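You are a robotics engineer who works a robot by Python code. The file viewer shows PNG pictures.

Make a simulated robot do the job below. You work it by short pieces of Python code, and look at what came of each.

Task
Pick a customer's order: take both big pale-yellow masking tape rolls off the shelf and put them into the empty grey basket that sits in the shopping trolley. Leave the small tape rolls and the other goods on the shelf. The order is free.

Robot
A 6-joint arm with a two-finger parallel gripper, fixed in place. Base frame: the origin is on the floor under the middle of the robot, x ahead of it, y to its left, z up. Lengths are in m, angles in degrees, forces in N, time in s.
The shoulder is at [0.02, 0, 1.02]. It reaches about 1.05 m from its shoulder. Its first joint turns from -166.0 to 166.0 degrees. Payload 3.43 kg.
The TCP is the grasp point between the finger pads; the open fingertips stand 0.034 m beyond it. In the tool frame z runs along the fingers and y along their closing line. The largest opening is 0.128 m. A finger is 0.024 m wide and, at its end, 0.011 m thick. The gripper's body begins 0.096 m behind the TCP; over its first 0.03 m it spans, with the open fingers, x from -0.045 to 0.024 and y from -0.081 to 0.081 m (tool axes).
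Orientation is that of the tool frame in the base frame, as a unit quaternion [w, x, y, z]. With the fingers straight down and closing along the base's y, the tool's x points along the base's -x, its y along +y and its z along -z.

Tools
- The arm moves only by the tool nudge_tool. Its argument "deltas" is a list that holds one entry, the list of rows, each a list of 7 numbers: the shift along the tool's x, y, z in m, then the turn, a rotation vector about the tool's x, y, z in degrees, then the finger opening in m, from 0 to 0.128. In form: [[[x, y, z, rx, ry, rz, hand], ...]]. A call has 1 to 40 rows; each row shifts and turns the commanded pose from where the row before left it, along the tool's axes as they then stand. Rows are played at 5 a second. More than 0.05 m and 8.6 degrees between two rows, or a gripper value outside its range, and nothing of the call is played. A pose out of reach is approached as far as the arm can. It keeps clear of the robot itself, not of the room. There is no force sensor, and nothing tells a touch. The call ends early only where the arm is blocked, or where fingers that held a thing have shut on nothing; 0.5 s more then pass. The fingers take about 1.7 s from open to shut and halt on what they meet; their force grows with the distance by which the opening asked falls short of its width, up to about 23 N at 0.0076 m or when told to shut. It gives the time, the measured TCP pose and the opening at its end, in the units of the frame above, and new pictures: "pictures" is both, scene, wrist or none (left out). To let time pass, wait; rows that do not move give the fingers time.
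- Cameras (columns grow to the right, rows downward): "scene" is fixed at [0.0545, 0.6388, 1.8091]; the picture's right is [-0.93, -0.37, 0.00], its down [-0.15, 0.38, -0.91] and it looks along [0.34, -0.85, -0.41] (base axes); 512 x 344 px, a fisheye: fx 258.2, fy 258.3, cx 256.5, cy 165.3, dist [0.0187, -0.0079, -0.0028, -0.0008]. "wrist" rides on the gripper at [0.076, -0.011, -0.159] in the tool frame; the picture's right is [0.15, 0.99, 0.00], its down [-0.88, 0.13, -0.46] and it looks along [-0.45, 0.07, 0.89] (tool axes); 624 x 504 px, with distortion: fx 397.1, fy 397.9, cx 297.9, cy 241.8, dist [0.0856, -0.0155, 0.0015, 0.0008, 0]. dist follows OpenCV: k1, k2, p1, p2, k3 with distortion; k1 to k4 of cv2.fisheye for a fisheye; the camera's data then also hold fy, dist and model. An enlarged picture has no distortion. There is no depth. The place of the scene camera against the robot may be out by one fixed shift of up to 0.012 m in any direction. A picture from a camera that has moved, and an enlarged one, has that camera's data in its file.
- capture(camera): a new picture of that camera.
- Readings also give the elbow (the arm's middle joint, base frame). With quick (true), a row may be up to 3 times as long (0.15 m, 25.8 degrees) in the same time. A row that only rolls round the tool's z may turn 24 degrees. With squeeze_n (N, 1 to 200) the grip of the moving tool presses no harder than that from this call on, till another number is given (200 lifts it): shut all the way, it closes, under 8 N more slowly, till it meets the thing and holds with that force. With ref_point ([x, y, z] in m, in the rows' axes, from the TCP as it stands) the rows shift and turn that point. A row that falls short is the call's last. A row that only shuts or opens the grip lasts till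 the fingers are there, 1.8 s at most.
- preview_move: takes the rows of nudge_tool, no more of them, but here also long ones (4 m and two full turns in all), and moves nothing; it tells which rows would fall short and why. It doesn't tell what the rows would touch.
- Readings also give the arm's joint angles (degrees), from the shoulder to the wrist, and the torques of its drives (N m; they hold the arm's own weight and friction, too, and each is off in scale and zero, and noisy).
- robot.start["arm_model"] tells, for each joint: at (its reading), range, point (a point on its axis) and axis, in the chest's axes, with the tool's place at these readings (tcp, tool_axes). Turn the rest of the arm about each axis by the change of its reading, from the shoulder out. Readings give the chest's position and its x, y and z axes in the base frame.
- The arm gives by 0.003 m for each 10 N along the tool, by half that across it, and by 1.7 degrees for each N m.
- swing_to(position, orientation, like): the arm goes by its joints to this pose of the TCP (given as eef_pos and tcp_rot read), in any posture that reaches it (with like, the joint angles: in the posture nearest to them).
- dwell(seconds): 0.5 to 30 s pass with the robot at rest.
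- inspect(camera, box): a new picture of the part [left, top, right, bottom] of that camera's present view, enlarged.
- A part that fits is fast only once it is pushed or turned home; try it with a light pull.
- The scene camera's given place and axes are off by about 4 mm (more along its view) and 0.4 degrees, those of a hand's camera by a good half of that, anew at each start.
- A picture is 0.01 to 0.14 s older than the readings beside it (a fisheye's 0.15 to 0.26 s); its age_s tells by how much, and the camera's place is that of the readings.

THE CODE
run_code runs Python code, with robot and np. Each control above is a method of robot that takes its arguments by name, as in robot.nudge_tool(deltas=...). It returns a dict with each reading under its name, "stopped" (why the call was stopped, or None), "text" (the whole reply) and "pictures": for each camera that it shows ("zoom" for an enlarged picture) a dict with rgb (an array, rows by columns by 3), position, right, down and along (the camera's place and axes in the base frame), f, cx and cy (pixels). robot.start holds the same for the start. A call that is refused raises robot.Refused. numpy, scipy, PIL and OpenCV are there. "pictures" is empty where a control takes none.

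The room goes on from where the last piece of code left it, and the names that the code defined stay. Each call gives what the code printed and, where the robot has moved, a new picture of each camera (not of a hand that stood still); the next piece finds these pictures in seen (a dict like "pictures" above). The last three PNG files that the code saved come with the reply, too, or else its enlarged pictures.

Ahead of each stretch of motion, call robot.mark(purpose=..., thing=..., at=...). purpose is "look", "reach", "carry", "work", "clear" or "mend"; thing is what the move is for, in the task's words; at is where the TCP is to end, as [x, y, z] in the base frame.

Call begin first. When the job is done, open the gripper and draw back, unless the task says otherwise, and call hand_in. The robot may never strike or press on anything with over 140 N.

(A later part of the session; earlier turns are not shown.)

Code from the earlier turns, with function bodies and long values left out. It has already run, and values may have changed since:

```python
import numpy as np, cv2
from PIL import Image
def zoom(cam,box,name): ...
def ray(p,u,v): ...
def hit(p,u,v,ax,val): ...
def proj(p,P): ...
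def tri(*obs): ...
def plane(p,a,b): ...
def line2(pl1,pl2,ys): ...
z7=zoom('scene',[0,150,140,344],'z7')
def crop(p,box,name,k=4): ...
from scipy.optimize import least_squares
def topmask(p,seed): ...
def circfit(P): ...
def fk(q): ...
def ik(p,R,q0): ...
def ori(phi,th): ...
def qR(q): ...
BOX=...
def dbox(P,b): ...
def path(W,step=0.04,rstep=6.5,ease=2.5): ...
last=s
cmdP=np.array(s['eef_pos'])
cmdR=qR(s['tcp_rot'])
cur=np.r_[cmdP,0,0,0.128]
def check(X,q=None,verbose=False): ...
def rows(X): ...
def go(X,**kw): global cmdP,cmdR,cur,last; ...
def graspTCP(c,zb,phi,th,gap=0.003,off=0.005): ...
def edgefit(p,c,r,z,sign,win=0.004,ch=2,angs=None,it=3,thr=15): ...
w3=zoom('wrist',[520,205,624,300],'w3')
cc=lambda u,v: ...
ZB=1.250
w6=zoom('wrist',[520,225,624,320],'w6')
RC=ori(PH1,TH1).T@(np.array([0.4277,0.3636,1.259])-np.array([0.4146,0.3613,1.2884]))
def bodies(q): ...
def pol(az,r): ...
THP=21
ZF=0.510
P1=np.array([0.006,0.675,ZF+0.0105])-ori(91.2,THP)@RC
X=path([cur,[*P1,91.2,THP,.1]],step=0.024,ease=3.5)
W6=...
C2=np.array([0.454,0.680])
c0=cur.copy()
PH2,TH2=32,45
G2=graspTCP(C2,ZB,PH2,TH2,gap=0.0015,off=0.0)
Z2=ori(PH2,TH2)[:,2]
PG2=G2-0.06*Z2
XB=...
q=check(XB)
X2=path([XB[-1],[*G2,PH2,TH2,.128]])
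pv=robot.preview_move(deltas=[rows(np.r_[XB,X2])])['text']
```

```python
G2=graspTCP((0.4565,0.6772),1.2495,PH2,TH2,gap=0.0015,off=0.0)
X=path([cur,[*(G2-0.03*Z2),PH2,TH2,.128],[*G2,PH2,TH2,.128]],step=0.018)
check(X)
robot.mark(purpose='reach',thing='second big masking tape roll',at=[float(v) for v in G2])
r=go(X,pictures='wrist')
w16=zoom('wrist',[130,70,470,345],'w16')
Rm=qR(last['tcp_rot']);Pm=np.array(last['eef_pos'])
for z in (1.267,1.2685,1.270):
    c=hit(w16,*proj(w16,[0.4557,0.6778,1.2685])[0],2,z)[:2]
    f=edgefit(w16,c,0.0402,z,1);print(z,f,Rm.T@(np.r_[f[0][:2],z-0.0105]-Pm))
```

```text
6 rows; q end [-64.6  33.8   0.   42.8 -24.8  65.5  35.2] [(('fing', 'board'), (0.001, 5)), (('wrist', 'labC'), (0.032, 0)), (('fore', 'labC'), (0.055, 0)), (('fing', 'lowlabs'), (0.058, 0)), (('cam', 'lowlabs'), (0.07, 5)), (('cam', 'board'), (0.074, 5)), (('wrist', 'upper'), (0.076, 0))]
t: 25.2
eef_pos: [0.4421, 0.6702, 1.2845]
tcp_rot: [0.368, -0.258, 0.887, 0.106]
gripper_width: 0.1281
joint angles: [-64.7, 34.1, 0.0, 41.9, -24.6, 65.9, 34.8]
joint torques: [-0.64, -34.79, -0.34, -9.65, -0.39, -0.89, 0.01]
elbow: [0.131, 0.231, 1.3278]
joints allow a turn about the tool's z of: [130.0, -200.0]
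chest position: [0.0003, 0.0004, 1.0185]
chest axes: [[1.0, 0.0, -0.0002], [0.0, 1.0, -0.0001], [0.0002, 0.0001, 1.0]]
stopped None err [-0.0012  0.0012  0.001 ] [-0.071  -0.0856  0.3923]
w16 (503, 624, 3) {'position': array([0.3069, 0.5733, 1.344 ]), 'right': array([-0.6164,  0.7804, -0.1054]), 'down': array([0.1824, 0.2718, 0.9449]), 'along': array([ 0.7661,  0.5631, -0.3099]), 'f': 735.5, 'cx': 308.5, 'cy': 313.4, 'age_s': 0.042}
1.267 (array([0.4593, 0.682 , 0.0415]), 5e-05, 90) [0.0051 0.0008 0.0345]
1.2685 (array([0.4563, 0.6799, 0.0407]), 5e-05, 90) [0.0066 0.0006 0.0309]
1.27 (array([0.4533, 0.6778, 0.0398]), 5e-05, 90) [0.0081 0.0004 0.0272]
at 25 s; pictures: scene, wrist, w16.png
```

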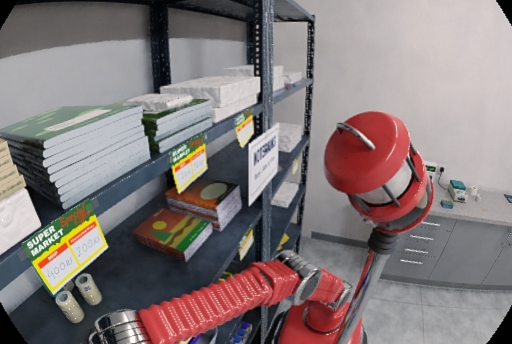

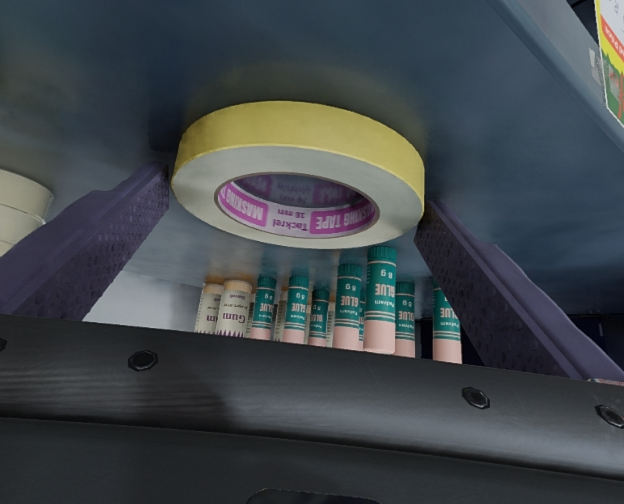

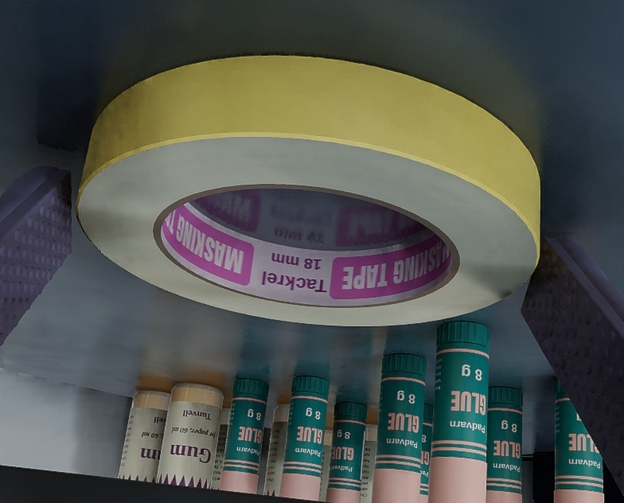

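```python
RC=np.array([0.0074,0,0.029]);RING=RC+np.array([[0.06*np.cos(t),0.06*np.sin(t),0] for t in np.arange(0,6.28,0.4)])@ori(PH2,TH2);held=True
BOX['seat']=([-0.22,0.98,0.6],[0.22,1.3,1.1])
THP2=34
P2=np.array([0.004,0.810,0.509+0.009])-ori(91.1,THP2)@RC;print(P2)
c1=cur.copy();c1[5]=0.10
XC=path([c1,[0.430,0.663,1.305,32,45,.1],[0.385,0.650,1.328,35,45,.1],[0.245,0.655,1.328,50,43,.1],[0.115,0.70,1.19,74,38,.1],[0.045,0.755,0.93,88,35,.1],[P2[0]+0.003,P2[1],P2[2]+0.10,91,THP2,.1]])
q=check(XC,verbose=True);X2=path([XC[-1],[*P2,91.1,THP2,.1]]);check(X2,q)
pv=robot.preview_move(deltas=[rows(np.r_[XC,X2])])['text'];print(pv)
r=go(np.array([c1]))
```

```text
[0.0042 0.7999 0.5462]
0 [ 0.4402  0.6673  1.2904 32.     45.      0.1   ] [-65.  34.   0.  42. -25.  66.  35.] 0.0
1 [ 0.4266  0.6617  1.3081 32.0475 45.      0.1   ] [-66.  33.   0.  41. -25.  69.  35.] 0.0
2 [ 0.3949  0.651   1.3266 34.2    45.      0.1   ] [-68.  28.   0.  46. -25.  68.  35.] 0.0
3 [ 0.3565  0.6503  1.328  37.4372 44.8631  0.1   ] [-70.  24.   0.  52. -25.  66.  35.] 0.0
4 [ 0.3179  0.6513  1.328  41.246  44.3907  0.1   ] [-73.  21.   0.  56. -24.  65.  34.] 0.0
5 [ 0.2794  0.6529  1.328  45.5686 43.7186  0.1   ] [-75.  18.   0.  60. -22.  64.  33.] 0.0
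6 [ 0.2409  0.6554  1.3278 50.5909 42.9046  0.1   ] [-78.  16.   0.  62. -20.  64.  30.] 0.0
7 [ 0.206   0.6617  1.3138 56.2007 41.8674  0.1   ] [-80.  15.   0.  66. -18.  61.  27.] 0.0
8 [ 0.1782  0.6704  1.2886 61.3062 40.8047  0.1   ] [-81.  14.   0.  70. -15.  58.  24.] 0.0
9 [ 0.155   0.6798  1.2593 65.8736 39.8046  0.1   ] [-83.  14.   0.  73. -13.  54.  21.] 0.0
10 [ 0.1349  0.6893  1.2278 69.9723 38.8884  0.1   ] [-84.  15.   0.  77. -11.  51.  18.] 0.0
11 [ 0.1173  0.6987  1.1948 73.5516 38.096   0.1   ] [-84.  16.   0.  80.  -9.  47.  15.] 0.0
12 [ 0.1023  0.7076  1.1603 76.556  37.4623  0.1   ] [-85.  18.   0.  82.  -8.  43.  12.] 0.0
13 [ 0.0898  0.716   1.1249 79.2339 36.9073  0.1   ] [-86.  19.   0.  85.  -6.  40.  10.] 0.0
14 [ 0.079   0.724   1.0887 81.6001 36.4198  0.1   ] [-86.  21.   0.  86.  -5.  36.   8.] 0.0
15 [ 0.0697  0.7316  1.052  83.6552 35.9937  0.1   ] [-87.  24.   0.  88.  -3.  32.   5.] 0.0
16 [ 0.0614  0.739   1.0151 85.3896 35.6253  0.1   ] [-87.  27.   0.  89.  -2.  29.   3.] 0.0
17 [ 0.0539  0.7461  0.9779 86.7811 35.3138  0.1   ] [-88.  30.   0.  90.  -1.  25.   2.] 0.0
18 [ 0.0469  0.7531  0.9406 87.791  35.0606  0.1   ] [-88.  33.   0.  90.  -0.  22.   0.] 0.0
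19 [ 0.0403  0.7598  0.9032 88.4709 34.8544  0.1   ] [-88.  37.   0.  90.   0.  19.  -0.] 0.0
20 [ 0.0339  0.7664  0.8657 89.0853 34.658   0.1   ] [-89.  40.   0.  89.   0.  16.  -0.] 0.0
21 [ 0.0279  0.7727  0.8281 89.6376 34.4755  0.1   ] [-89.  44.   0.  88.   1.  13.  -1.] 0.0
22 [ 0.0224  0.7788  0.7904 90.1143 34.3136  0.1   ] [-90.  49.   0.  87.   1.  11.  -1.] 0.0
23 [ 0.0174  0.7847  0.7526 90.5019 34.1786  0.1   ] [-90.  53.   0.  84.   1.   8.  -2.] 0.0
24 [ 0.0131  0.7904  0.7147 90.7871 34.0773  0.1   ] [-90.  57.   0.  82.   2.   7.  -2.] 0.0
25 [ 0.0095  0.7958  0.6767 90.9566 34.0159  0.1   ] [-91.  62.   0.  79.   2.   5.  -2.] 0.0
26 [ 0.0077  0.7989  0.6538 90.9972 34.001   0.1   ] [-91.  65.   0.  77.   1.   4.  -1.] 0.0
27 [ 0.0072  0.7999  0.6462 91.     34.      0.1   ] [-91.  66.   0.  76.   1.   4.  -1.] 0.0
28 rows; q end [-90.9  66.    0.   76.    0.8   4.1  -0.9] [(('roll', 'board'), (0.006, 0)), (('fing', 'board'), (0.008, 0)), (('roll', 'bfar'), (0.008, 27)), (('fing', 'bR'), (0.025, 27)), (('wrist', 'labC'), (0.034, 1)), (('roll', 'bR'), (0.034, 27)), (('fing', 'bL'), (0.039, 27))]
5 rows; q end [-91.1  78.3   0.   67.1  -1.8   0.6   1.8] [(('roll', 'bfar'), (0.008, 4)), (('hand', 'bR'), (0.015, 4)), (('fing', 'bR'), (0.025, 0)), (('hand', 'bL'), (0.026, 4)), (('roll', 'bR'), (0.033, 1)), (('elbow', 'tfront'), (0.036, 4)), (('fing', 'bL'), (0.036, 4))]
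every row is in reach
t: 25.9
eef_pos: [0.4424, 0.6703, 1.2846]
tcp_rot: [0.368, -0.258, 0.887, 0.106]
gripper_width: 0.1174
joint angles: [-64.7, 34.2, 0.0, 41.6, -24.6, 66.1, 34.7]
joint torques: [-0.61, -33.03, -0.25, -9.02, -0.19, -0.64, -0.1]
elbow: [0.1306, 0.2345, 1.3267]
joints allow a turn about the tool's z of: [130.0, -200.0]
chest position: [0.0003, 0.0004, 1.0185]
chest axes: [[1.0, 0.0, -0.0002], [0.0, 1.0, -0.0001], [0.0002, 0.0001, 1.0]]
stopped None err [-0.0009  0.0013  0.0011] [-0.071  -0.0856  0.3923]
at 26 s; pictures: scene, wrist
```

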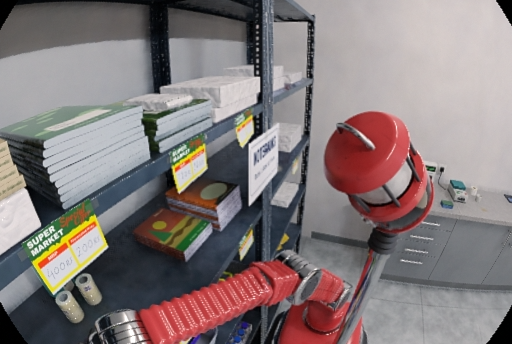

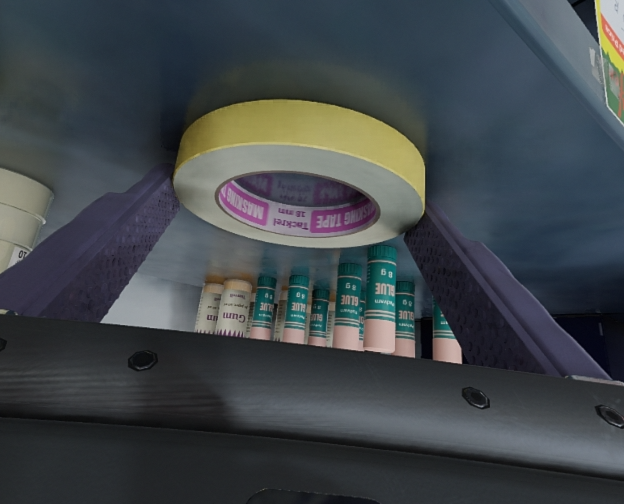

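```python
THP2=32
P2=np.array([0.002,0.809,0.509+0.009])-ori(91.3,THP2)@RC
XC=path([c1,[0.430,0.663,1.305,32,45,.1],[0.385,0.650,1.328,35,45,.1],[0.245,0.655,1.328,50,43,.1],[0.115,0.70,1.19,74,38,.1],[0.045,0.755,0.93,88,34,.1],[P2[0]+0.003,P2[1]-0.002,P2[2]+0.10,91.1,THP2,.1]],ease=3)
q=check(XC);X2=path([XC[-1],[*P2,91.3,THP2,.1]]);check(X2,q)
pv=robot.preview_move(deltas=[rows(np.r_[XC,X2])])['text'];print(pv)
if 'every row' in pv:
    robot.mark(purpose='carry',thing='second big masking tape roll',at=[float(v) for v in P2])
    r=go(XC,pictures='wrist');W8=r['pictures']['wrist']
    s3=zoom('scene',[0,150,140,344],'s3')
    s4=zoom('scene',[200,250,512,344],'s4')
```

```text
28 rows; q end [-91.1  66.    0.   74.9   0.2   7.1  -0.2] [(('roll', 'board'), (0.005, 0)), (('fing', 'board'), (0.007, 0)), (('roll', 'bfar'), (0.011, 27)), (('fing', 'bR'), (0.027, 27)), (('wrist', 'labC'), (0.033, 2)), (('roll', 'bR'), (0.036, 27)), (('fing', 'bL'), (0.037, 27))]
5 rows; q end [-91.3  78.4   0.   65.6   0.3   4.   -0.3] [(('roll', 'bfar'), (0.009, 3)), (('hand', 'bR'), (0.018, 4)), (('hand', 'bL'), (0.025, 4)), (('fing', 'bR'), (0.027, 0)), (('roll', 'bR'), (0.034, 0)), (('fing', 'bL'), (0.034, 4)), (('elbow', 'tfront'), (0.038, 4))]
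every row is in reach
t: 27.9
eef_pos: [0.2387, 0.657, 1.3277]
tcp_rot: [0.331, -0.399, 0.841, 0.157]
gripper_width: 0.0999
joint angles: [-78.0, 16.5, 0.0, 61.5, -20.3, 63.9, 29.9]
joint torques: [0.33, -26.11, -0.21, -9.92, -0.22, -0.77, -0.09]
elbow: [0.0494, 0.1467, 1.3897]
joints allow a turn about the tool's z of: [140.0, -200.0]
chest position: [0.0003, 0.0004, 1.0185]
chest axes: [[1.0, 0.0, -0.0001], [0.0, 1.0, -0.0001], [0.0001, 0.0001, 1.0]]
stopped in row 8: the held thing left the tool; the commanded pose is now the measured one
stopped stopped in row 8: the held thing left the tool; the commanded pose is now the measured one err [ 0.2335 -0.1409  0.6812] [ 10.5791  -3.6609 -40.2132]
s3 (512, 512, 3) {'position': array([0.0545, 0.6388, 1.8091]), 'right': array([-0.9293, -0.3694,  0.    ]), 'down': array([-0.1522,  0.383 , -0.9111]), 'along': array([ 0.3365, -0.8467, -0.4122]), 'f': 229.1, 'cx': 491.2, 'cy': 20.4, 'age_s': 0.238}
s4 (512, 512, 3) {'position': array([0.0545, 0.6388, 1.8091]), 'right': array([-0.9293, -0.3694,  0.    ]), 'down': array([-0.1522,  0.383 , -0.9111]), 'along': array([ 0.3365, -0.8467, -0.4122]), 'f': 212.5, 'cx': 56.0, 'cy': 56.0, 'age_s': 0.238}
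at 28 s; pictures: scene, wrist, s3.png, s4.png
```

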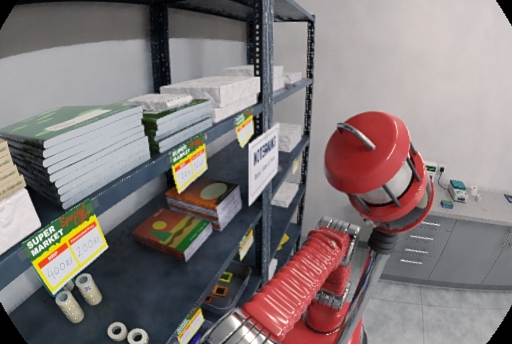

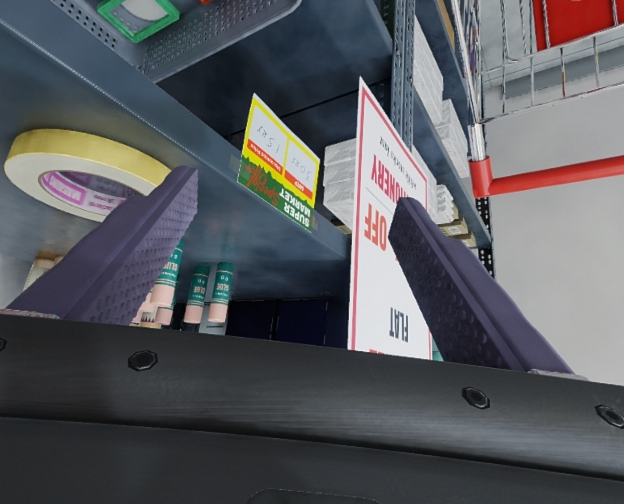

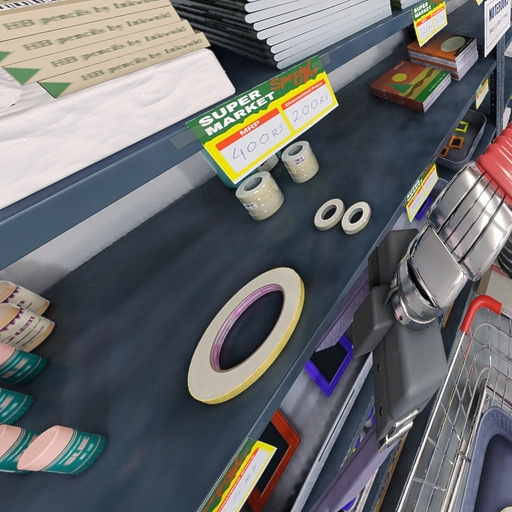

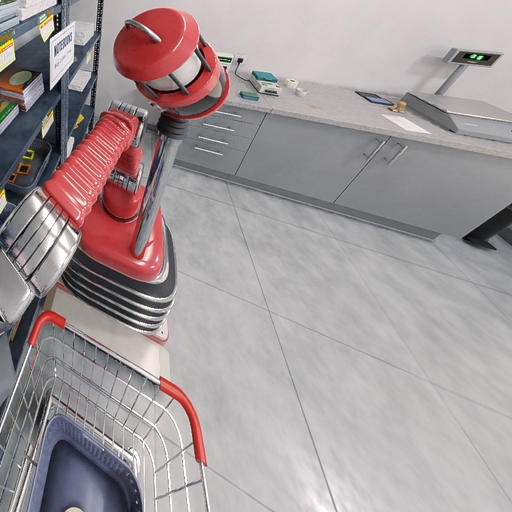

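```python
def sync():
    global cmdP,cmdR,cur
    cmdP=np.array(last['eef_pos']);cmdR=qR(last['tcp_rot']);z=cmdR[:,2]
    cur=np.r_[cmdP,np.degrees(np.arctan2(z[1],z[0])),np.degrees(np.arccos(-z[2])),last['gripper_width']]
_go=go
def go(X,**kw):
    r=_go(X,**kw)
    if r['stopped']: sync()
    return r
sync();held=False;print(cur)
for p,uv in ((z7,(232,330)),(s3,(250,330))):
    c=hit(p,*uv,2,1.268)[:2];print(edgefit(p,c,0.058,1.268,-1,win=0.006))
w17=zoom('wrist',[0,105,185,254],'w17')
P=np.array([hit(W8,u,v,2,1.269) for u,v in [(4,168),(30,153),(80,158),(130,174),(20,190),(60,211),(95,222)]]);c,_=circfit(P);print(c)
print(edgefit(w17,c[:2],0.0593,1.269,-1))
a=z7['rgb'].astype(int);b=s3['rgb'].astype(int);Image.fromarray(np.clip(abs(a-b)*3,0,255).astype(np.uint8)).resize((1024,1024)).save('diff.png')
```

```text
[ 0.2387  0.657   1.3277 50.7572 42.9654  0.0999]
(array([0.4377, 0.6643, 0.0569]), 9e-05, 49)
(array([0.4158, 0.6546, 0.0569]), 0.00011, 48)
w17 (503, 624, 3) {'position': array([0.1458, 0.5238, 1.3921]), 'right': array([-0.8343,  0.5424, -0.0995]), 'down': array([0.1117, 0.343 , 0.9326]), 'along': array([ 0.54  ,  0.767 , -0.3468]), 'f': 1360.9, 'cx': 994.2, 'cy': 461.5, 'age_s': 0.041}
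[0.4342 0.6683 0.0602]
(array([0.4319, 0.6665, 0.059 ]), 0.0001, 62)
at 28 s; pictures: w17.png, diff.png
```

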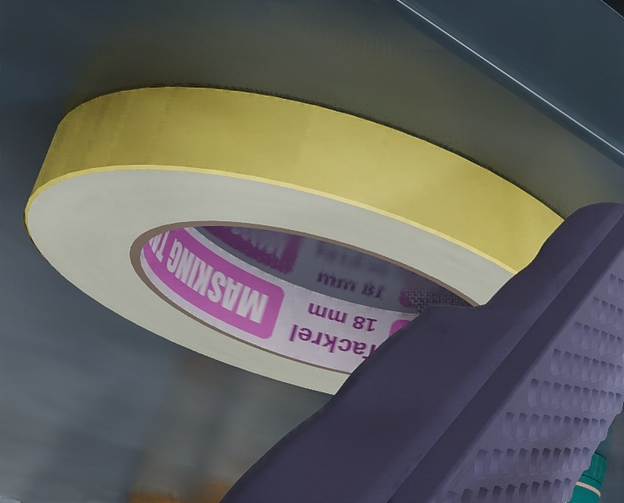

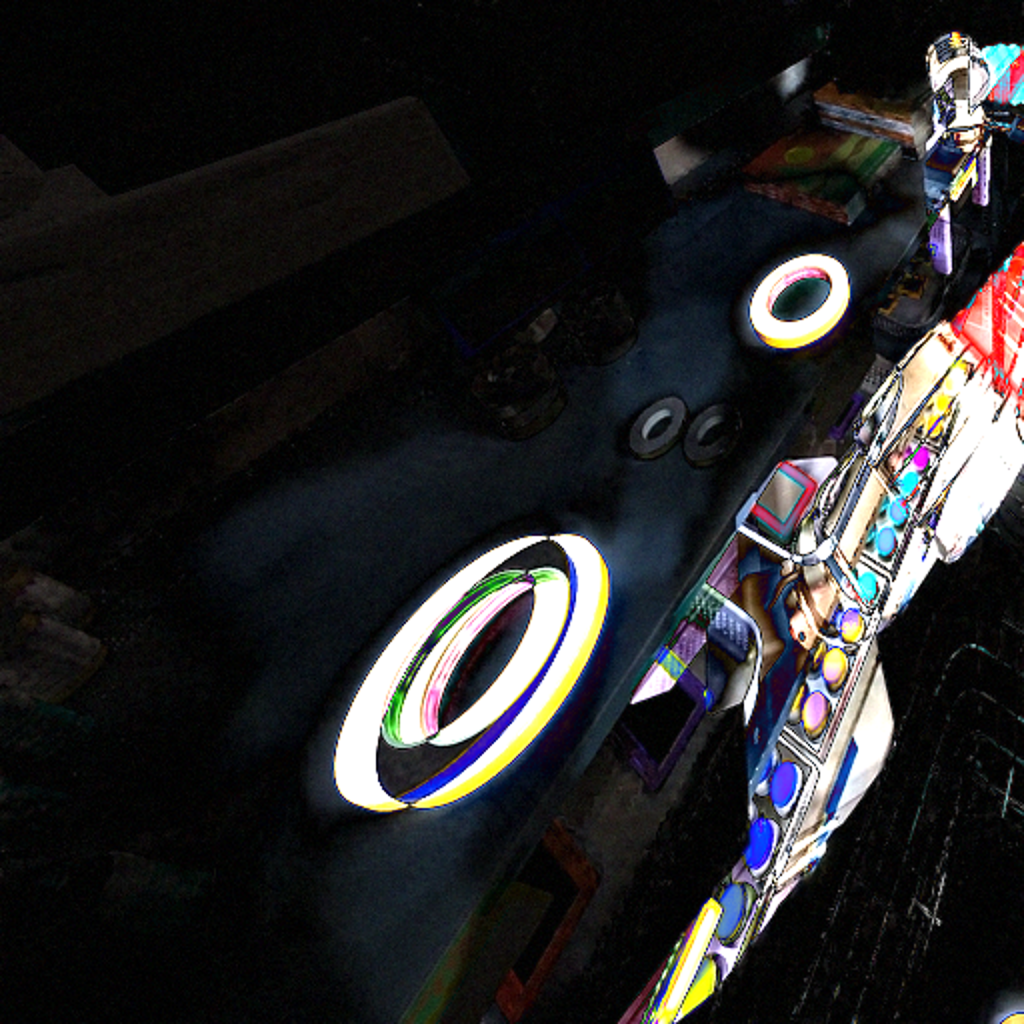

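```python
PH2,TH2=31,40
C2=np.array([0.433,0.668])
G2=graspTCP(C2+[0.001,-0.001],1.2495,PH2,TH2,gap=0.001,off=0.003)
fw=np.array([np.cos(np.radians(PH2)),np.sin(np.radians(PH2)),0])
PG2=G2-0.042*fw+[0,0,0.033]
X=path([cur,[0.32,0.645,1.324,38,41,.128],[*PG2,PH2,TH2,.128]],step=0.032)
q=check(X);X2=path([X[-1],[*G2,PH2,TH2,.128]]);check(X2,q)
pv=robot.preview_move(deltas=[rows(np.r_[X,X2])])['text'];print(pv)
if 'every row' in pv:
    robot.mark(purpose='mend',thing='second big masking tape roll',at=[float(v) for v in G2])
    r=go(X,pictures='wrist');W9=r['pictures']['wrist']
    uv=proj(W9,[*C2,1.269])[0]
    w18=zoom('wrist',[int(uv[0]-150),int(uv[1]-121),int(uv[0]+150),int(uv[1]+121)],'w18')
    for z in (1.267,1.2693,1.272):
        c=hit(w18,*proj(w18,[*C2,1.2693])[0],2,z)[:2]
        print(z,edgefit(w18,c,0.0593,z,-1),edgefit(w18,c,0.0402,z,1))
```

```text
8 rows; q end [-67.8  29.    0.   43.3 -23.5  75.1  36.2] [(('fing', 'board'), (0.033, 7)), (('wrist', 'labC'), (0.034, 7)), (('fing', 'lowlabs'), (0.036, 6)), (('fore', 'labC'), (0.057, 7)), (('wrist', 'upper'), (0.075, 7)), (('fore', 'upper'), (0.098, 7)), (('hand', 'labC'), (0.105, 3))]
4 rows; q end [-65.5  34.4   0.   39.5 -22.4  72.8  34.7] [(('fing', 'board'), (0.0, 3)), (('wrist', 'labC'), (0.034, 1)), (('fing', 'lowlabs'), (0.036, 0)), (('fore', 'labC'), (0.057, 1)), (('wrist', 'upper'), (0.076, 0)), (('hand', 'board'), (0.089, 3)), (('hand', 'lowlabs'), (0.09, 3))]
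every row is in reach
t: 30.0
eef_pos: [0.3851, 0.6383, 1.3173]
tcp_rot: [0.329, -0.253, 0.905, 0.093]
gripper_width: 0.1277
joint angles: [-67.8, 29.1, 0.0, 43.0, -23.4, 75.2, 36.0]
joint torques: [0.37, -31.06, -0.26, -9.25, -0.38, -0.6, -0.1]
elbow: [0.1086, 0.2119, 1.349]
joints allow a turn about the tool's z of: [130.0, -200.0]
chest position: [0.0003, 0.0004, 1.0185]
chest axes: [[1.0, 0.0, -0.0002], [0.0, 1.0, -0.0001], [0.0002, 0.0001, 1.0]]
stopped None err [0.0005 0.001  0.    ] [0.0837 0.0671 0.2762]
w18 (503, 624, 3) {'position': array([0.2531, 0.545 , 1.3898]), 'right': array([-0.6072,  0.789 , -0.0939]), 'down': array([0.2589, 0.3081, 0.9155]), 'along': array([ 0.7512,  0.5315, -0.3913]), 'f': 835.1, 'cx': 316.0, 'cy': 339.5, 'age_s': 0.052}
1.267 (array([0.4349, 0.6686, 0.0601]), 0.00015, 90) (array([0.4355, 0.6691, 0.0408]), 5e-05, 90)
1.2693 (array([0.4315, 0.6663, 0.059 ]), 0.00015, 90) (array([0.4321, 0.6667, 0.04  ]), 5e-05, 90)
1.272 (array([0.4275, 0.6636, 0.0577]), 0.00015, 90) (array([0.4281, 0.664 , 0.0391]), 5e-05, 90)
at 30 s; pictures: scene, wrist, w18.png
```

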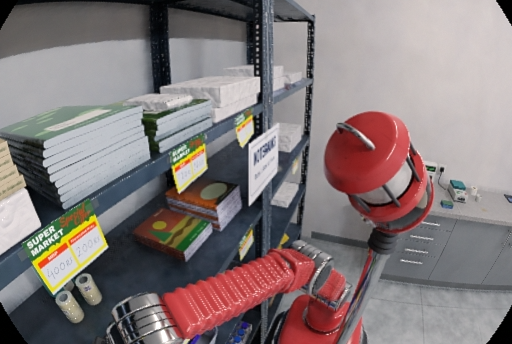

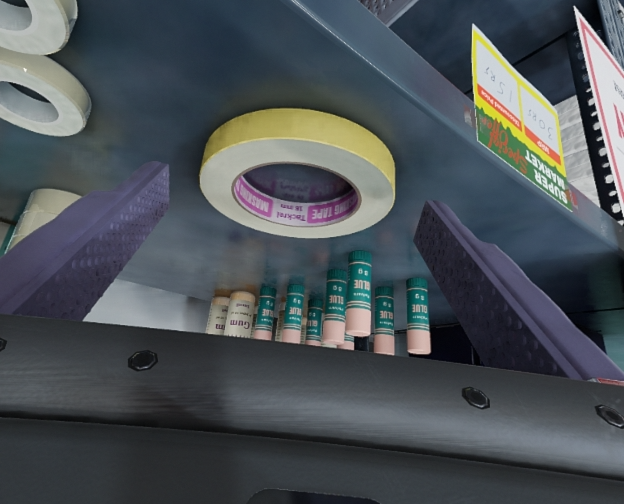

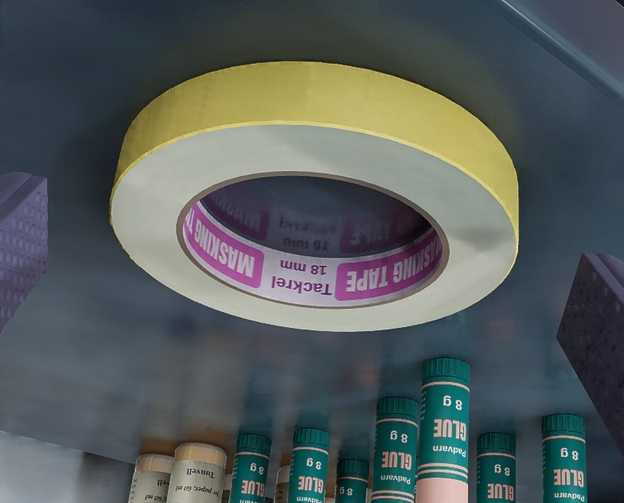

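```python
G2=graspTCP((0.4333,0.6665),1.2495,PH2,TH2,gap=0.001,off=0.003)
X=path([cur,[*G2,PH2,TH2,.128]],step=0.018)
r=go(X,pictures='wrist')
w19=zoom('wrist',[130,70,470,345],'w19')
def inhand(p,c0):
    Rm=qR(last['tcp_rot']);Pm=np.array(last['eef_pos'])
    for dz in (-0.0015,0,0.0015):
        z=c0[2]+dz
        c=hit(p,*proj(p,c0)[0],2,z)[:2]
        f=edgefit(p,c,0.0402,z,1);print(round(z,4),f,Rm.T@(np.r_[f[0][:2],z-0.0105]-Pm))
inhand(w19,[0.433,0.6673,1.269])
w20=zoom('wrist',[115,130,225,219],'w20')
w21=zoom('wrist',[370,165,480,254],'w21')
```

```text
t: 31.5
eef_pos: [0.4205, 0.6578, 1.2836]
tcp_rot: [0.33, -0.253, 0.905, 0.092]
gripper_width: 0.1277
joint angles: [-65.5, 34.2, 0.0, 39.6, -22.3, 72.8, 34.6]
joint torques: [0.5, -33.18, -0.22, -8.35, -0.15, -0.83, -0.09]
elbow: [0.1276, 0.2326, 1.3256]
joints allow a turn about the tool's z of: [130.0, -200.0]
chest position: [0.0003, 0.0004, 1.0185]
chest axes: [[1.0, 0.0, -0.0002], [0.0, 1.0, -0.0001], [0.0002, 0.0001, 1.0]]
stopped None err [ 0.0006 -0.0006 -0.0007] [ 0.0087 -0.0654  0.2279]
w19 (503, 624, 3) {'position': array([0.2899, 0.5668, 1.3578]), 'right': array([-0.6067,  0.7894, -0.0925]), 'down': array([0.2609, 0.3077, 0.9151]), 'along': array([ 0.7509,  0.531 , -0.3927]), 'f': 735.5, 'cx': 308.5, 'cy': 313.4, 'age_s': 0.039}
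1.2675 (array([0.4366, 0.6713, 0.0411]), 5e-05, 90) [0.0012 0.0032 0.0337]
1.269 (array([0.4342, 0.6696, 0.0404]), 5e-05, 90) [0.0025 0.003  0.0307]
1.2705 (array([0.4317, 0.6679, 0.0397]), 5e-05, 90) [0.0038 0.0028 0.0276]
w20 (503, 624, 3) {'position': array([0.2899, 0.5668, 1.3578]), 'right': array([-0.6067,  0.7894, -0.0925]), 'down': array([0.2609, 0.3077, 0.9151]), 'along': array([ 0.7509,  0.531 , -0.3927]), 'f': 2265.7, 'cx': 1032.0, 'cy': 631.5, 'age_s': 0.039}
w21 (503, 624, 3) {'position': array([0.2899, 0.5668, 1.3578]), 'right': array([-0.6067,  0.7894, -0.0925]), 'down': array([0.2609, 0.3077, 0.9151]), 'along': array([ 0.7509,  0.531 , -0.3927]), 'f': 2261.5, 'cx': -401.6, 'cy': 434.2, 'age_s': 0.039}
at 32 s; pictures: scene, wrist, w19.png, w20.png, w21.png
```

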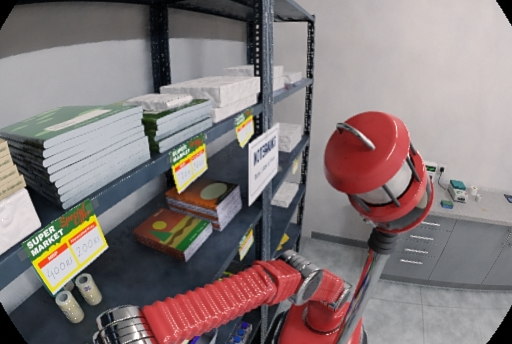

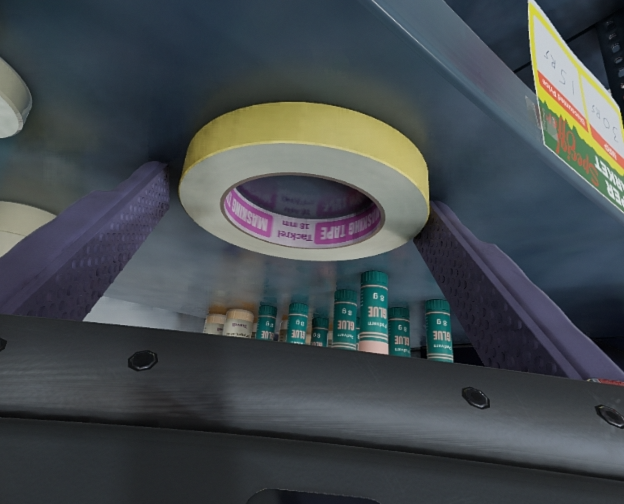

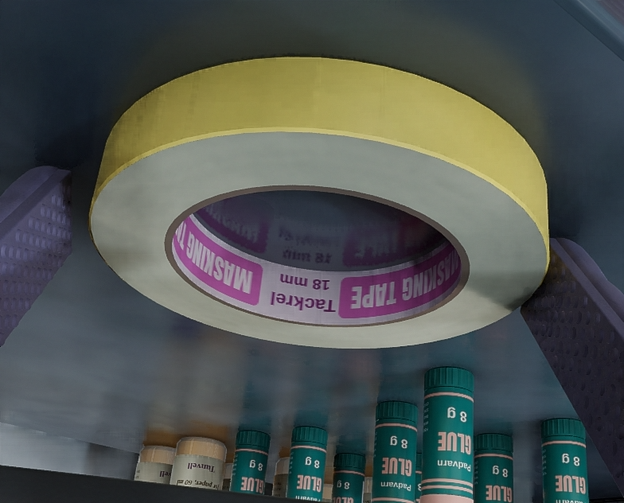

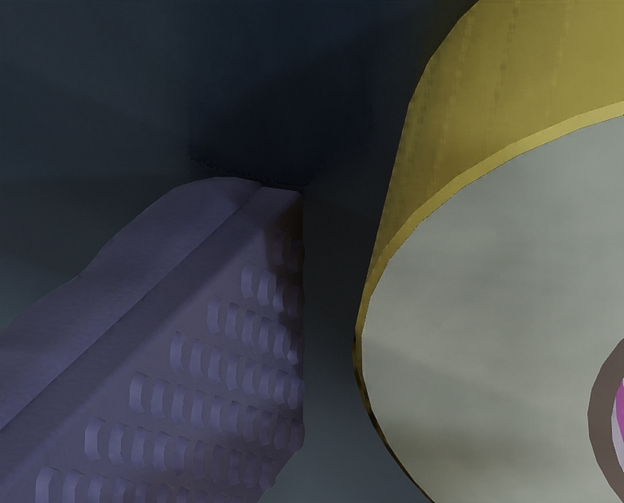

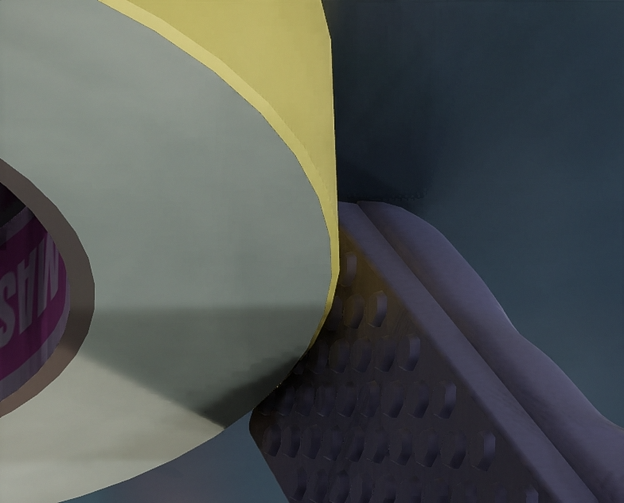

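```python
c1=cur.copy();c1[5]=0.0
r=go(np.array([c1]),pictures='wrist');Wa=r['pictures']['wrist']
RC=np.array([0.0028,0,0.030]);RING=RC+np.array([[0.06*np.cos(t),0.06*np.sin(t),0] for t in np.arange(0,6.28,0.4)])@ori(PH2,TH2);held=True
if 0.114<r['gripper_width']<0.121:
    X=path([c1,[*(c1[:3]-0.005*fw+[0,0,0.016]),PH2,TH2,0],[*(c1[:3]-0.028*fw+[0,0,0.032]),PH2,TH2,0]],step=0.016,ease=2.5)
    check(X)
    robot.mark(purpose='carry',thing='second big masking tape roll',at=[0.002,0.80,0.546])
    r=go(X,pictures='wrist');Wb=r['pictures']['wrist']
    Image.fromarray(np.vstack([Wa['rgb'][70:290,130:470],Wb['rgb'][70:290,130:470]])).resize((1020,1320)).save('cmp.png')
```

```text
t: 32.7
eef_pos: [0.4203, 0.6588, 1.284]
tcp_rot: [0.329, -0.252, 0.905, 0.091]
gripper_width: 0.1173
joint angles: [-65.5, 34.4, 0.0, 39.2, -22.4, 73.0, 34.6]
joint torques: [0.01, -32.83, -0.32, -9.13, -0.22, -0.5, -0.17]
elbow: [0.1254, 0.2362, 1.3259]
joints allow a turn about the tool's z of: [130.0, -200.0]
chest position: [0.0003, 0.0004, 1.0185]
chest axes: [[1.0, 0.0, -0.0002], [0.0, 1.0, -0.0001], [0.0002, 0.0001, 1.0]]
stopped None err [ 0.0004  0.0004 -0.0003] [-0.0861  0.0201  0.097 ]
6 rows; q end [-67.   31.6   0.   39.1 -22.9  76.2  34.9] [(('fing', 'board'), (0.003, 0)), (('roll', 'board'), (0.003, 0)), (('wrist', 'labC'), (0.024, 3)), (('roll', 'lowlabs'), (0.027, 0)), (('fing', 'lowlabs'), (0.043, 5)), (('fore', 'labC'), (0.047, 3)), (('wrist', 'upper'), (0.068, 3))]
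t: 34.2
eef_pos: [0.3956, 0.6446, 1.3163]
tcp_rot: [0.329, -0.252, 0.905, 0.091]
gripper_width: 0.1173
joint angles: [-67.1, 31.9, 0.0, 38.4, -22.9, 76.6, 34.6]
joint torques: [0.32, -32.83, -0.06, -9.5, -0.33, -0.77, -0.1]
elbow: [0.1155, 0.2224, 1.3369]
joints allow a turn about the tool's z of: [130.0, -200.0]
chest position: [0.0003, 0.0004, 1.0185]
chest axes: [[1.0, 0.0, -0.0002], [0.0, 1.0, -0.0001], [0.0002, 0.0001, 1.0]]
stopped None err [-0.0003  0.0006  0.    ] [-0.0861  0.0201  0.097 ]
at 34 s; pictures: scene, wrist, cmp.png
```

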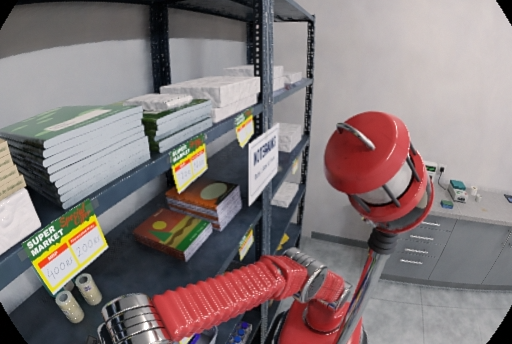

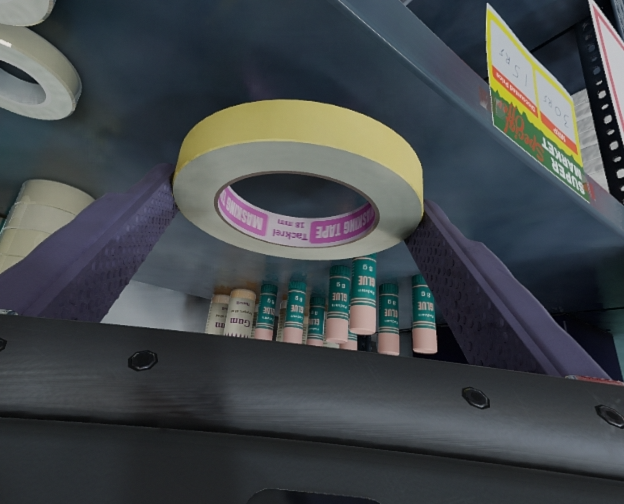

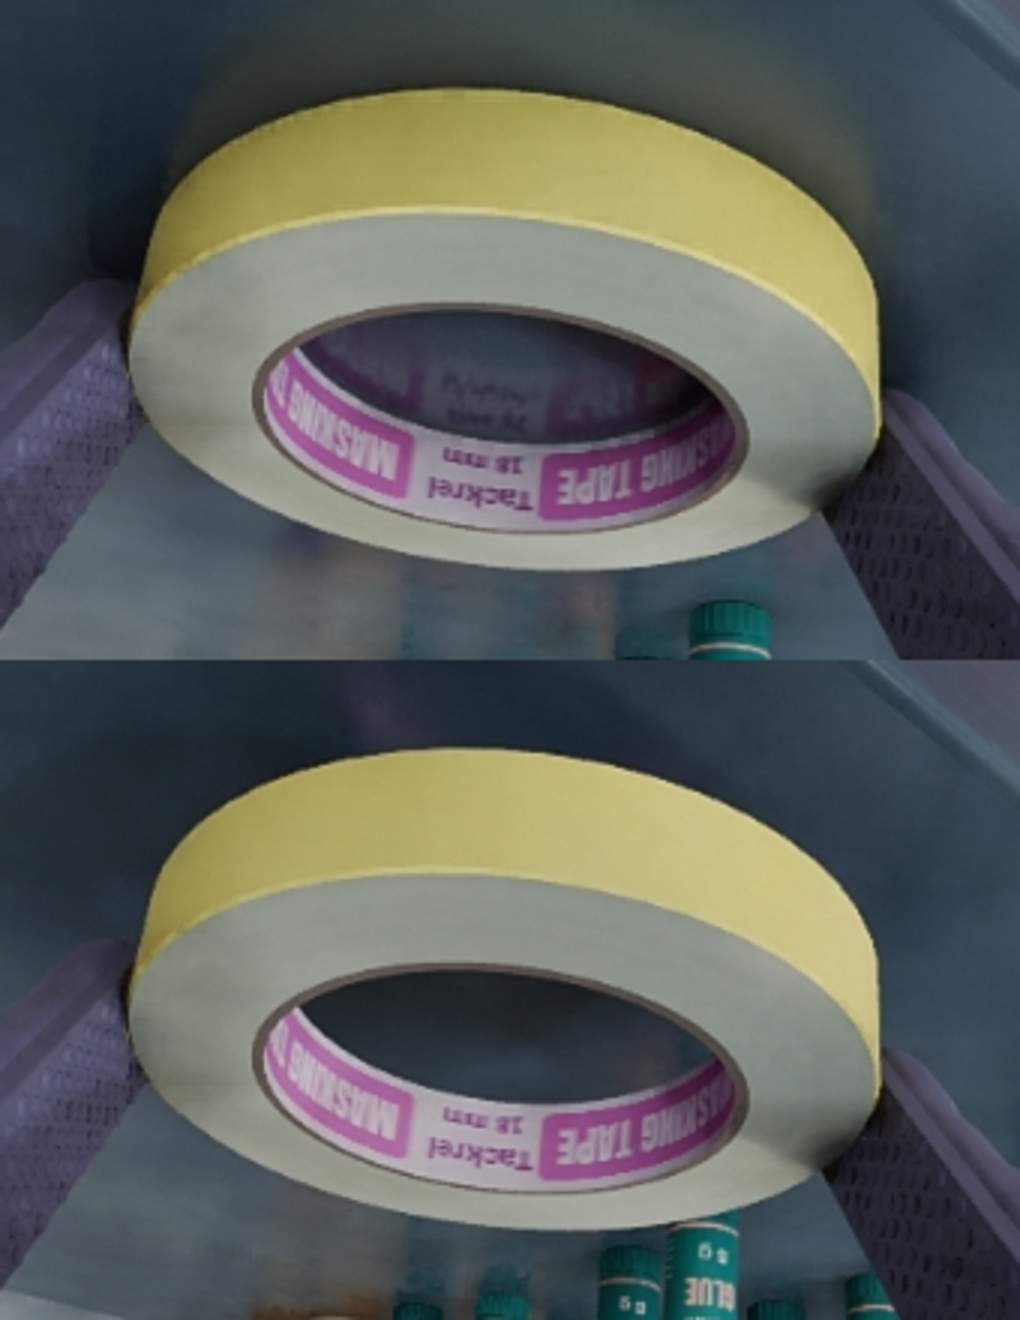

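```python
sg=tri((W8,360,77),(W9,574,7));print('sign',sg)
BOX['sign']=([min(sg[0][0],0.33)-0.02,sg[0][1]-0.02,sg[0][2]-0.03],[0.35,sg[0][1]+0.3,1.6])
THP2=32
P2=np.array([0.002,0.809,0.519])-ori(91.3,THP2)@RC
XC=path([cur,[0.33,0.642,1.322,38,40,0],[0.235,0.655,1.32,52,39,0],[0.115,0.70,1.19,74,36,0],[0.045,0.755,0.93,88,33,0],[P2[0]+0.003,P2[1]-0.002,P2[2]+0.10,91.1,THP2,0]],step=0.036,ease=4)
q=check(XC);X2=path([XC[-1],[*P2,91.3,THP2,0]]);check(X2,q)
pv=robot.preview_move(deltas=[rows(np.r_[XC,X2])])['text'];print(pv)
if 'every row' in pv and sg[0][1]>0.8 and sg[0][0]>0.28:
    robot.mark(purpose='carry',thing='second big masking tape roll',at=[float(v) for v in P2])
    r=go(XC,pictures='wrist');W10=r['pictures']['wrist']
```

```text
sign (array([0.3342, 0.8899, 1.0098]), [0.0004157669788764287, 0.00041576697887634807])
30 rows; q end [-91.1  65.6   0.   76.    0.2   6.5  -0.3] [(('roll', 'bfar'), (0.01, 29)), (('fing', 'bR'), (0.027, 29)), (('wrist', 'labC'), (0.029, 0)), (('fing', 'board'), (0.033, 0)), (('roll', 'board'), (0.033, 0)), (('roll', 'lowlabs'), (0.034, 0)), (('fing', 'lowlabs'), (0.036, 1))]
5 rows; q end [-91.3  78.    0.   66.8   0.3   3.2  -0.4] [(('roll', 'bfar'), (0.008, 4)), (('hand', 'bR'), (0.018, 4)), (('hand', 'bL'), (0.025, 4)), (('fing', 'bR'), (0.027, 0)), (('roll', 'bR'), (0.034, 0)), (('fing', 'bL'), (0.034, 4)), (('elbow', 'tfront'), (0.039, 4))]
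every row is in reach
t: 40.5
eef_pos: [0.0046, 0.794, 0.6461]
tcp_rot: [-0.195, 0.684, -0.675, -0.196]
gripper_width: 0.1173
joint angles: [-91.2, 65.3, 0.0, 76.3, -1.9, 6.3, 2.1]
joint torques: [-0.39, -43.36, 0.08, -7.47, -0.06, -0.9, -0.01]
elbow: [0.0115, 0.379, 1.1519]
joints allow a turn about the tool's z of: [180.0, -170.0]
chest position: [0.0001, 0.0004, 1.0185]
chest axes: [[1.0, 0.0, 0.0], [0.0, 1.0, -0.0001], [0.0, 0.0001, 1.0]]
stopped None err [-0.0007  0.0005  0.0002] [ 0.1035 -0.1221 -0.3766]
at 41 s; pictures: scene, wrist
```

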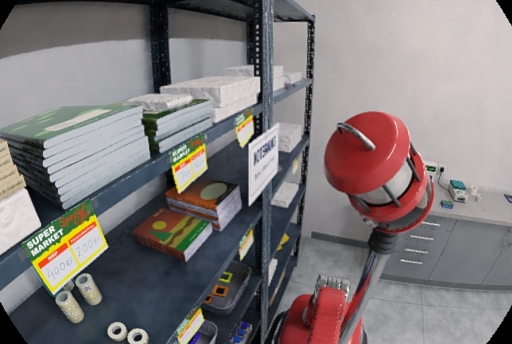

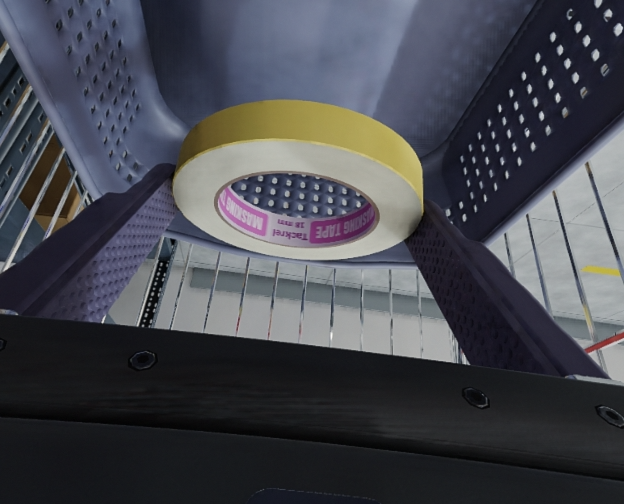

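```python
e=hit(s4,74,507,2,0.526);print('roll1 near edge (scene)',e)
rel=dict(W6);rel['rgb']=np.array(Image.open('rel1.png'))
for z in (0.524,0.527,0.53):
    print(z,edgefit(rel,hit(rel,300,186,2,z)[:2],0.0593,z,-1,win=0.006))
if e[1]<0.625:
    P2=np.array([0.002,0.809,0.520])-ori(91.3,THP2)@RC
    X=path([cur,[*P2,91.3,THP2,0]],step=0.024,ease=3.5)
    r=go(X,pictures='wrist');W11=r['pictures']['wrist']
```

```text
roll1 near edge (scene) [0.0188 0.6032 0.526 ]
0.524 (array([0.0061, 0.679 , 0.0607]), 8e-05, 90)
0.527 (array([0.0063, 0.6763, 0.0595]), 9e-05, 90)
0.53 (array([0.0066, 0.6736, 0.0583]), 6e-05, 90)
t: 42.4
eef_pos: [-0.0005, 0.7947, 0.5483]
tcp_rot: [-0.196, 0.686, -0.671, -0.199]
gripper_width: 0.1173
joint angles: [-91.3, 77.5, 0.0, 67.5, -0.7, 2.5, 0.7]
joint torques: [-0.24, -39.66, -0.23, -6.32, 0.07, -0.35, -0.11]
elbow: [0.0091, 0.3979, 1.0655]
joints allow a turn about the tool's z of: [180.0, -180.0]
chest position: [0.0001, 0.0003, 1.0185]
chest axes: [[1.0, 0.0, 0.0], [0.0, 1.0, 0.0], [0.0, 0.0, 1.0]]
stopped None err [-0.0028 -0.0008  0.0014] [ 0.4599 -0.0962 -0.0639]
at 42 s; pictures: scene, wrist
```

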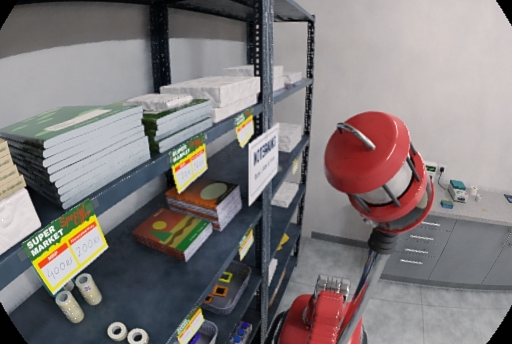

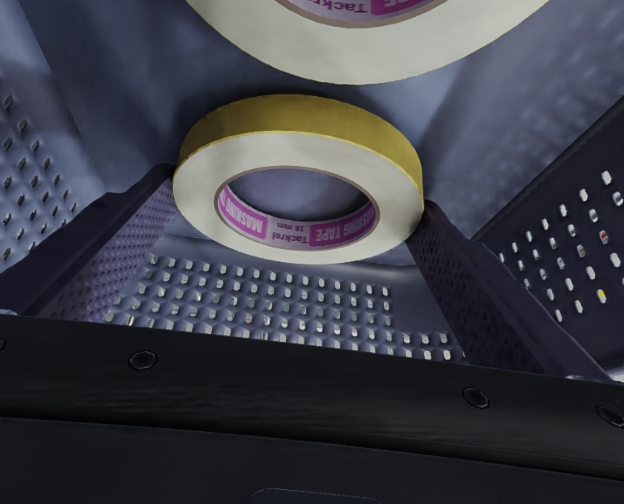

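```python
held=False
c0=cur.copy();c0[5]=.128
XD=path([c0,[0.006,0.78,0.66,91,31,.128],[0.036,0.70,0.89,88.7,23,.128],[0.045,0.63,1.03,87.7,18,.128]],ease=3)
check(XD)
pv=robot.preview_move(deltas=[rows(XD)])['text'];print(pv)
if 'every row' in pv:
    robot.mark(purpose='clear',thing='second big masking tape roll',at=[0.045,0.63,1.03])
    r=go(np.array([c0]))
    if r['gripper_width']>0.126:
        r=go(XD,pictures='wrist')
        zoom('wrist',[190,0,470,226],'end_basket')
        s5=zoom('scene',[0,150,140,344],'end_shelf')
        s6=zoom('scene',[200,250,512,344],'end_trolley')
```

```text
16 rows; q end [-87.7  18.8   0.   93.6  -0.   49.7   0. ] [(('hand', 'bR'), (0.021, 0)), (('fing', 'bR'), (0.027, 3)), (('hand', 'bL'), (0.028, 0)), (('fing', 'bL'), (0.034, 0)), (('elbow', 'tfront'), (0.044, 0)), (('fing', 'tR'), (0.058, 11)), (('hand', 'tR'), (0.059, 8))]
every row is in reach
t: 43.5
eef_pos: [0.0018, 0.7955, 0.5463]
tcp_rot: [-0.192, 0.687, -0.672, -0.199]
gripper_width: 0.1278
joint angles: [-91.2, 77.7, 0.0, 67.2, 2.9, 3.1, -2.9]
joint torques: [0.1, -42.77, -0.02, -6.78, 0.0, -0.81, -0.06]
elbow: [0.0115, 0.3983, 1.068]
joints allow a turn about the tool's z of: [180.0, -180.0]
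chest position: [0.0001, 0.0004, 1.0185]
chest axes: [[1.0, 0.0, 0.0], [0.0, 1.0, -0.0001], [0.0, 0.0001, 1.0]]
stopped None err [-0.0005  0.     -0.0006] [0.0999 0.2114 0.0247]
t: 47.2
eef_pos: [0.0454, 0.6314, 1.0293]
tcp_rot: [0.114, -0.685, 0.712, 0.108]
gripper_width: 0.1278
joint angles: [-87.8, 18.9, 0.0, 93.2, -0.1, 49.9, 0.1]
joint torques: [-0.01, -26.02, -0.04, -9.83, -0.03, -0.4, 0.05]
elbow: [0.0272, 0.1679, 1.3862]
joints allow a turn about the tool's z of: [170.0, -170.0]
chest position: [0.0001, 0.0004, 1.0185]
chest axes: [[1.0, 0.0, 0.0], [0.0, 1.0, -0.0001], [0.0, 0.0001, 1.0]]
stopped None err [ 0.0004  0.0014 -0.0007] [ 0.0562 -0.139   0.0639]
end_basket (503, 624, 3) {'position': array([0.051 , 0.5115, 1.1591]), 'right': array([-0.9938, -0.1016, -0.0462]), 'down': array([-0.1045,  0.701 ,  0.7055]), 'along': array([-0.0393,  0.7059, -0.7072]), 'f': 895.4, 'cx': 241.9, 'cy': 534.2, 'age_s': 0.056}
end_shelf (512, 512, 3) {'position': array([0.0545, 0.6388, 1.8091]), 'right': array([-0.9293, -0.3694,  0.    ]), 'down': array([-0.1522,  0.383 , -0.9111]), 'along': array([ 0.3365, -0.8467, -0.4122]), 'f': 229.1, 'cx': 491.2, 'cy': 20.4, 'age_s': 0.22}
end_trolley (512, 512, 3) {'position': array([0.0545, 0.6388, 1.8091]), 'right': array([-0.9293, -0.3694,  0.    ]), 'down': array([-0.1522,  0.383 , -0.9111]), 'along': array([ 0.3365, -0.8467, -0.4122]), 'f': 212.5, 'cx': 56.0, 'cy': 56.0, 'age_s': 0.22}
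at 47 s; pictures: scene, wrist, end_basket.png, end_shelf.png, end_trolley.png
```

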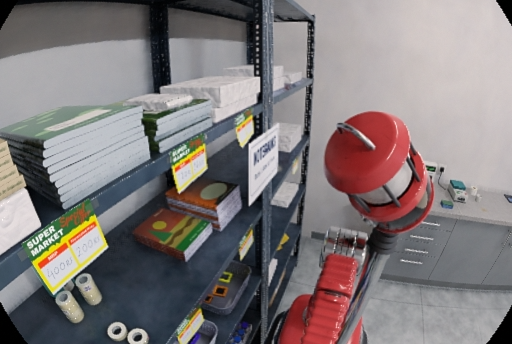

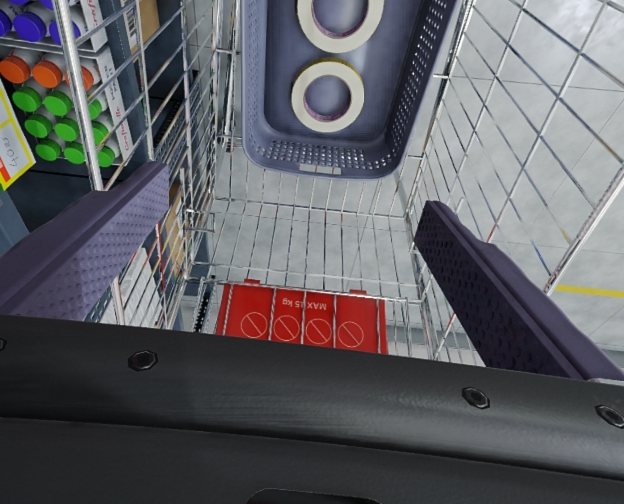

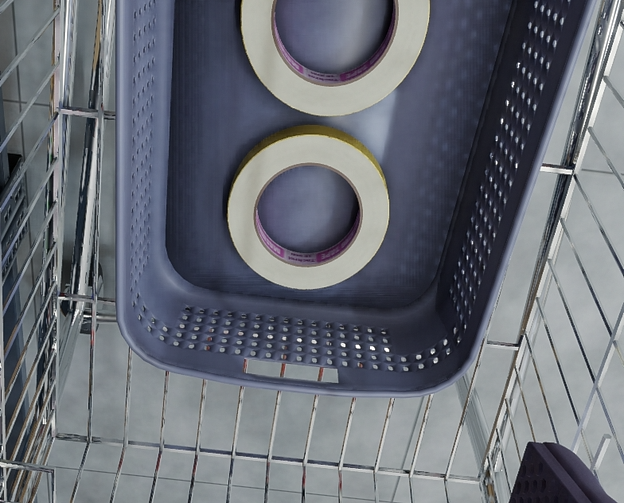

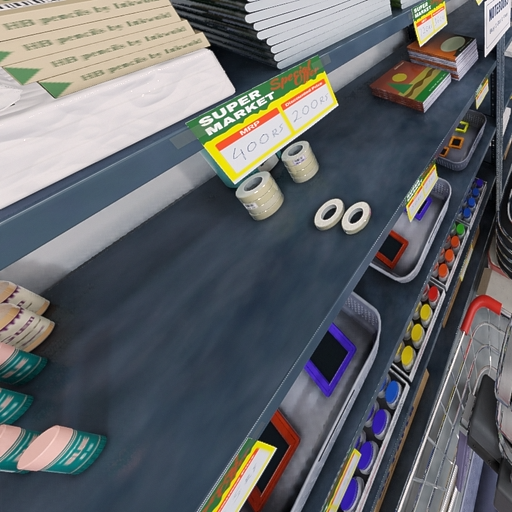

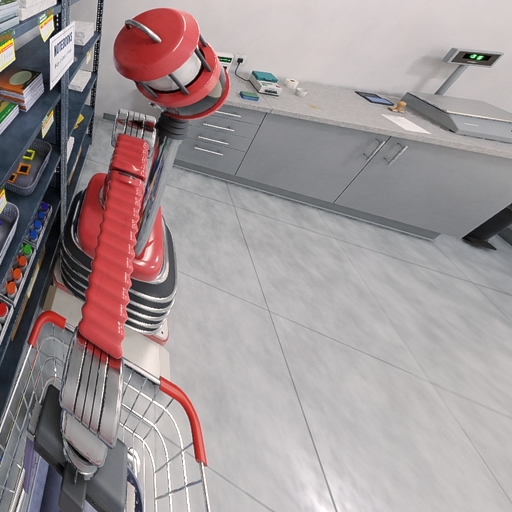

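Request:
hand_in()

```text
Handed in.
```

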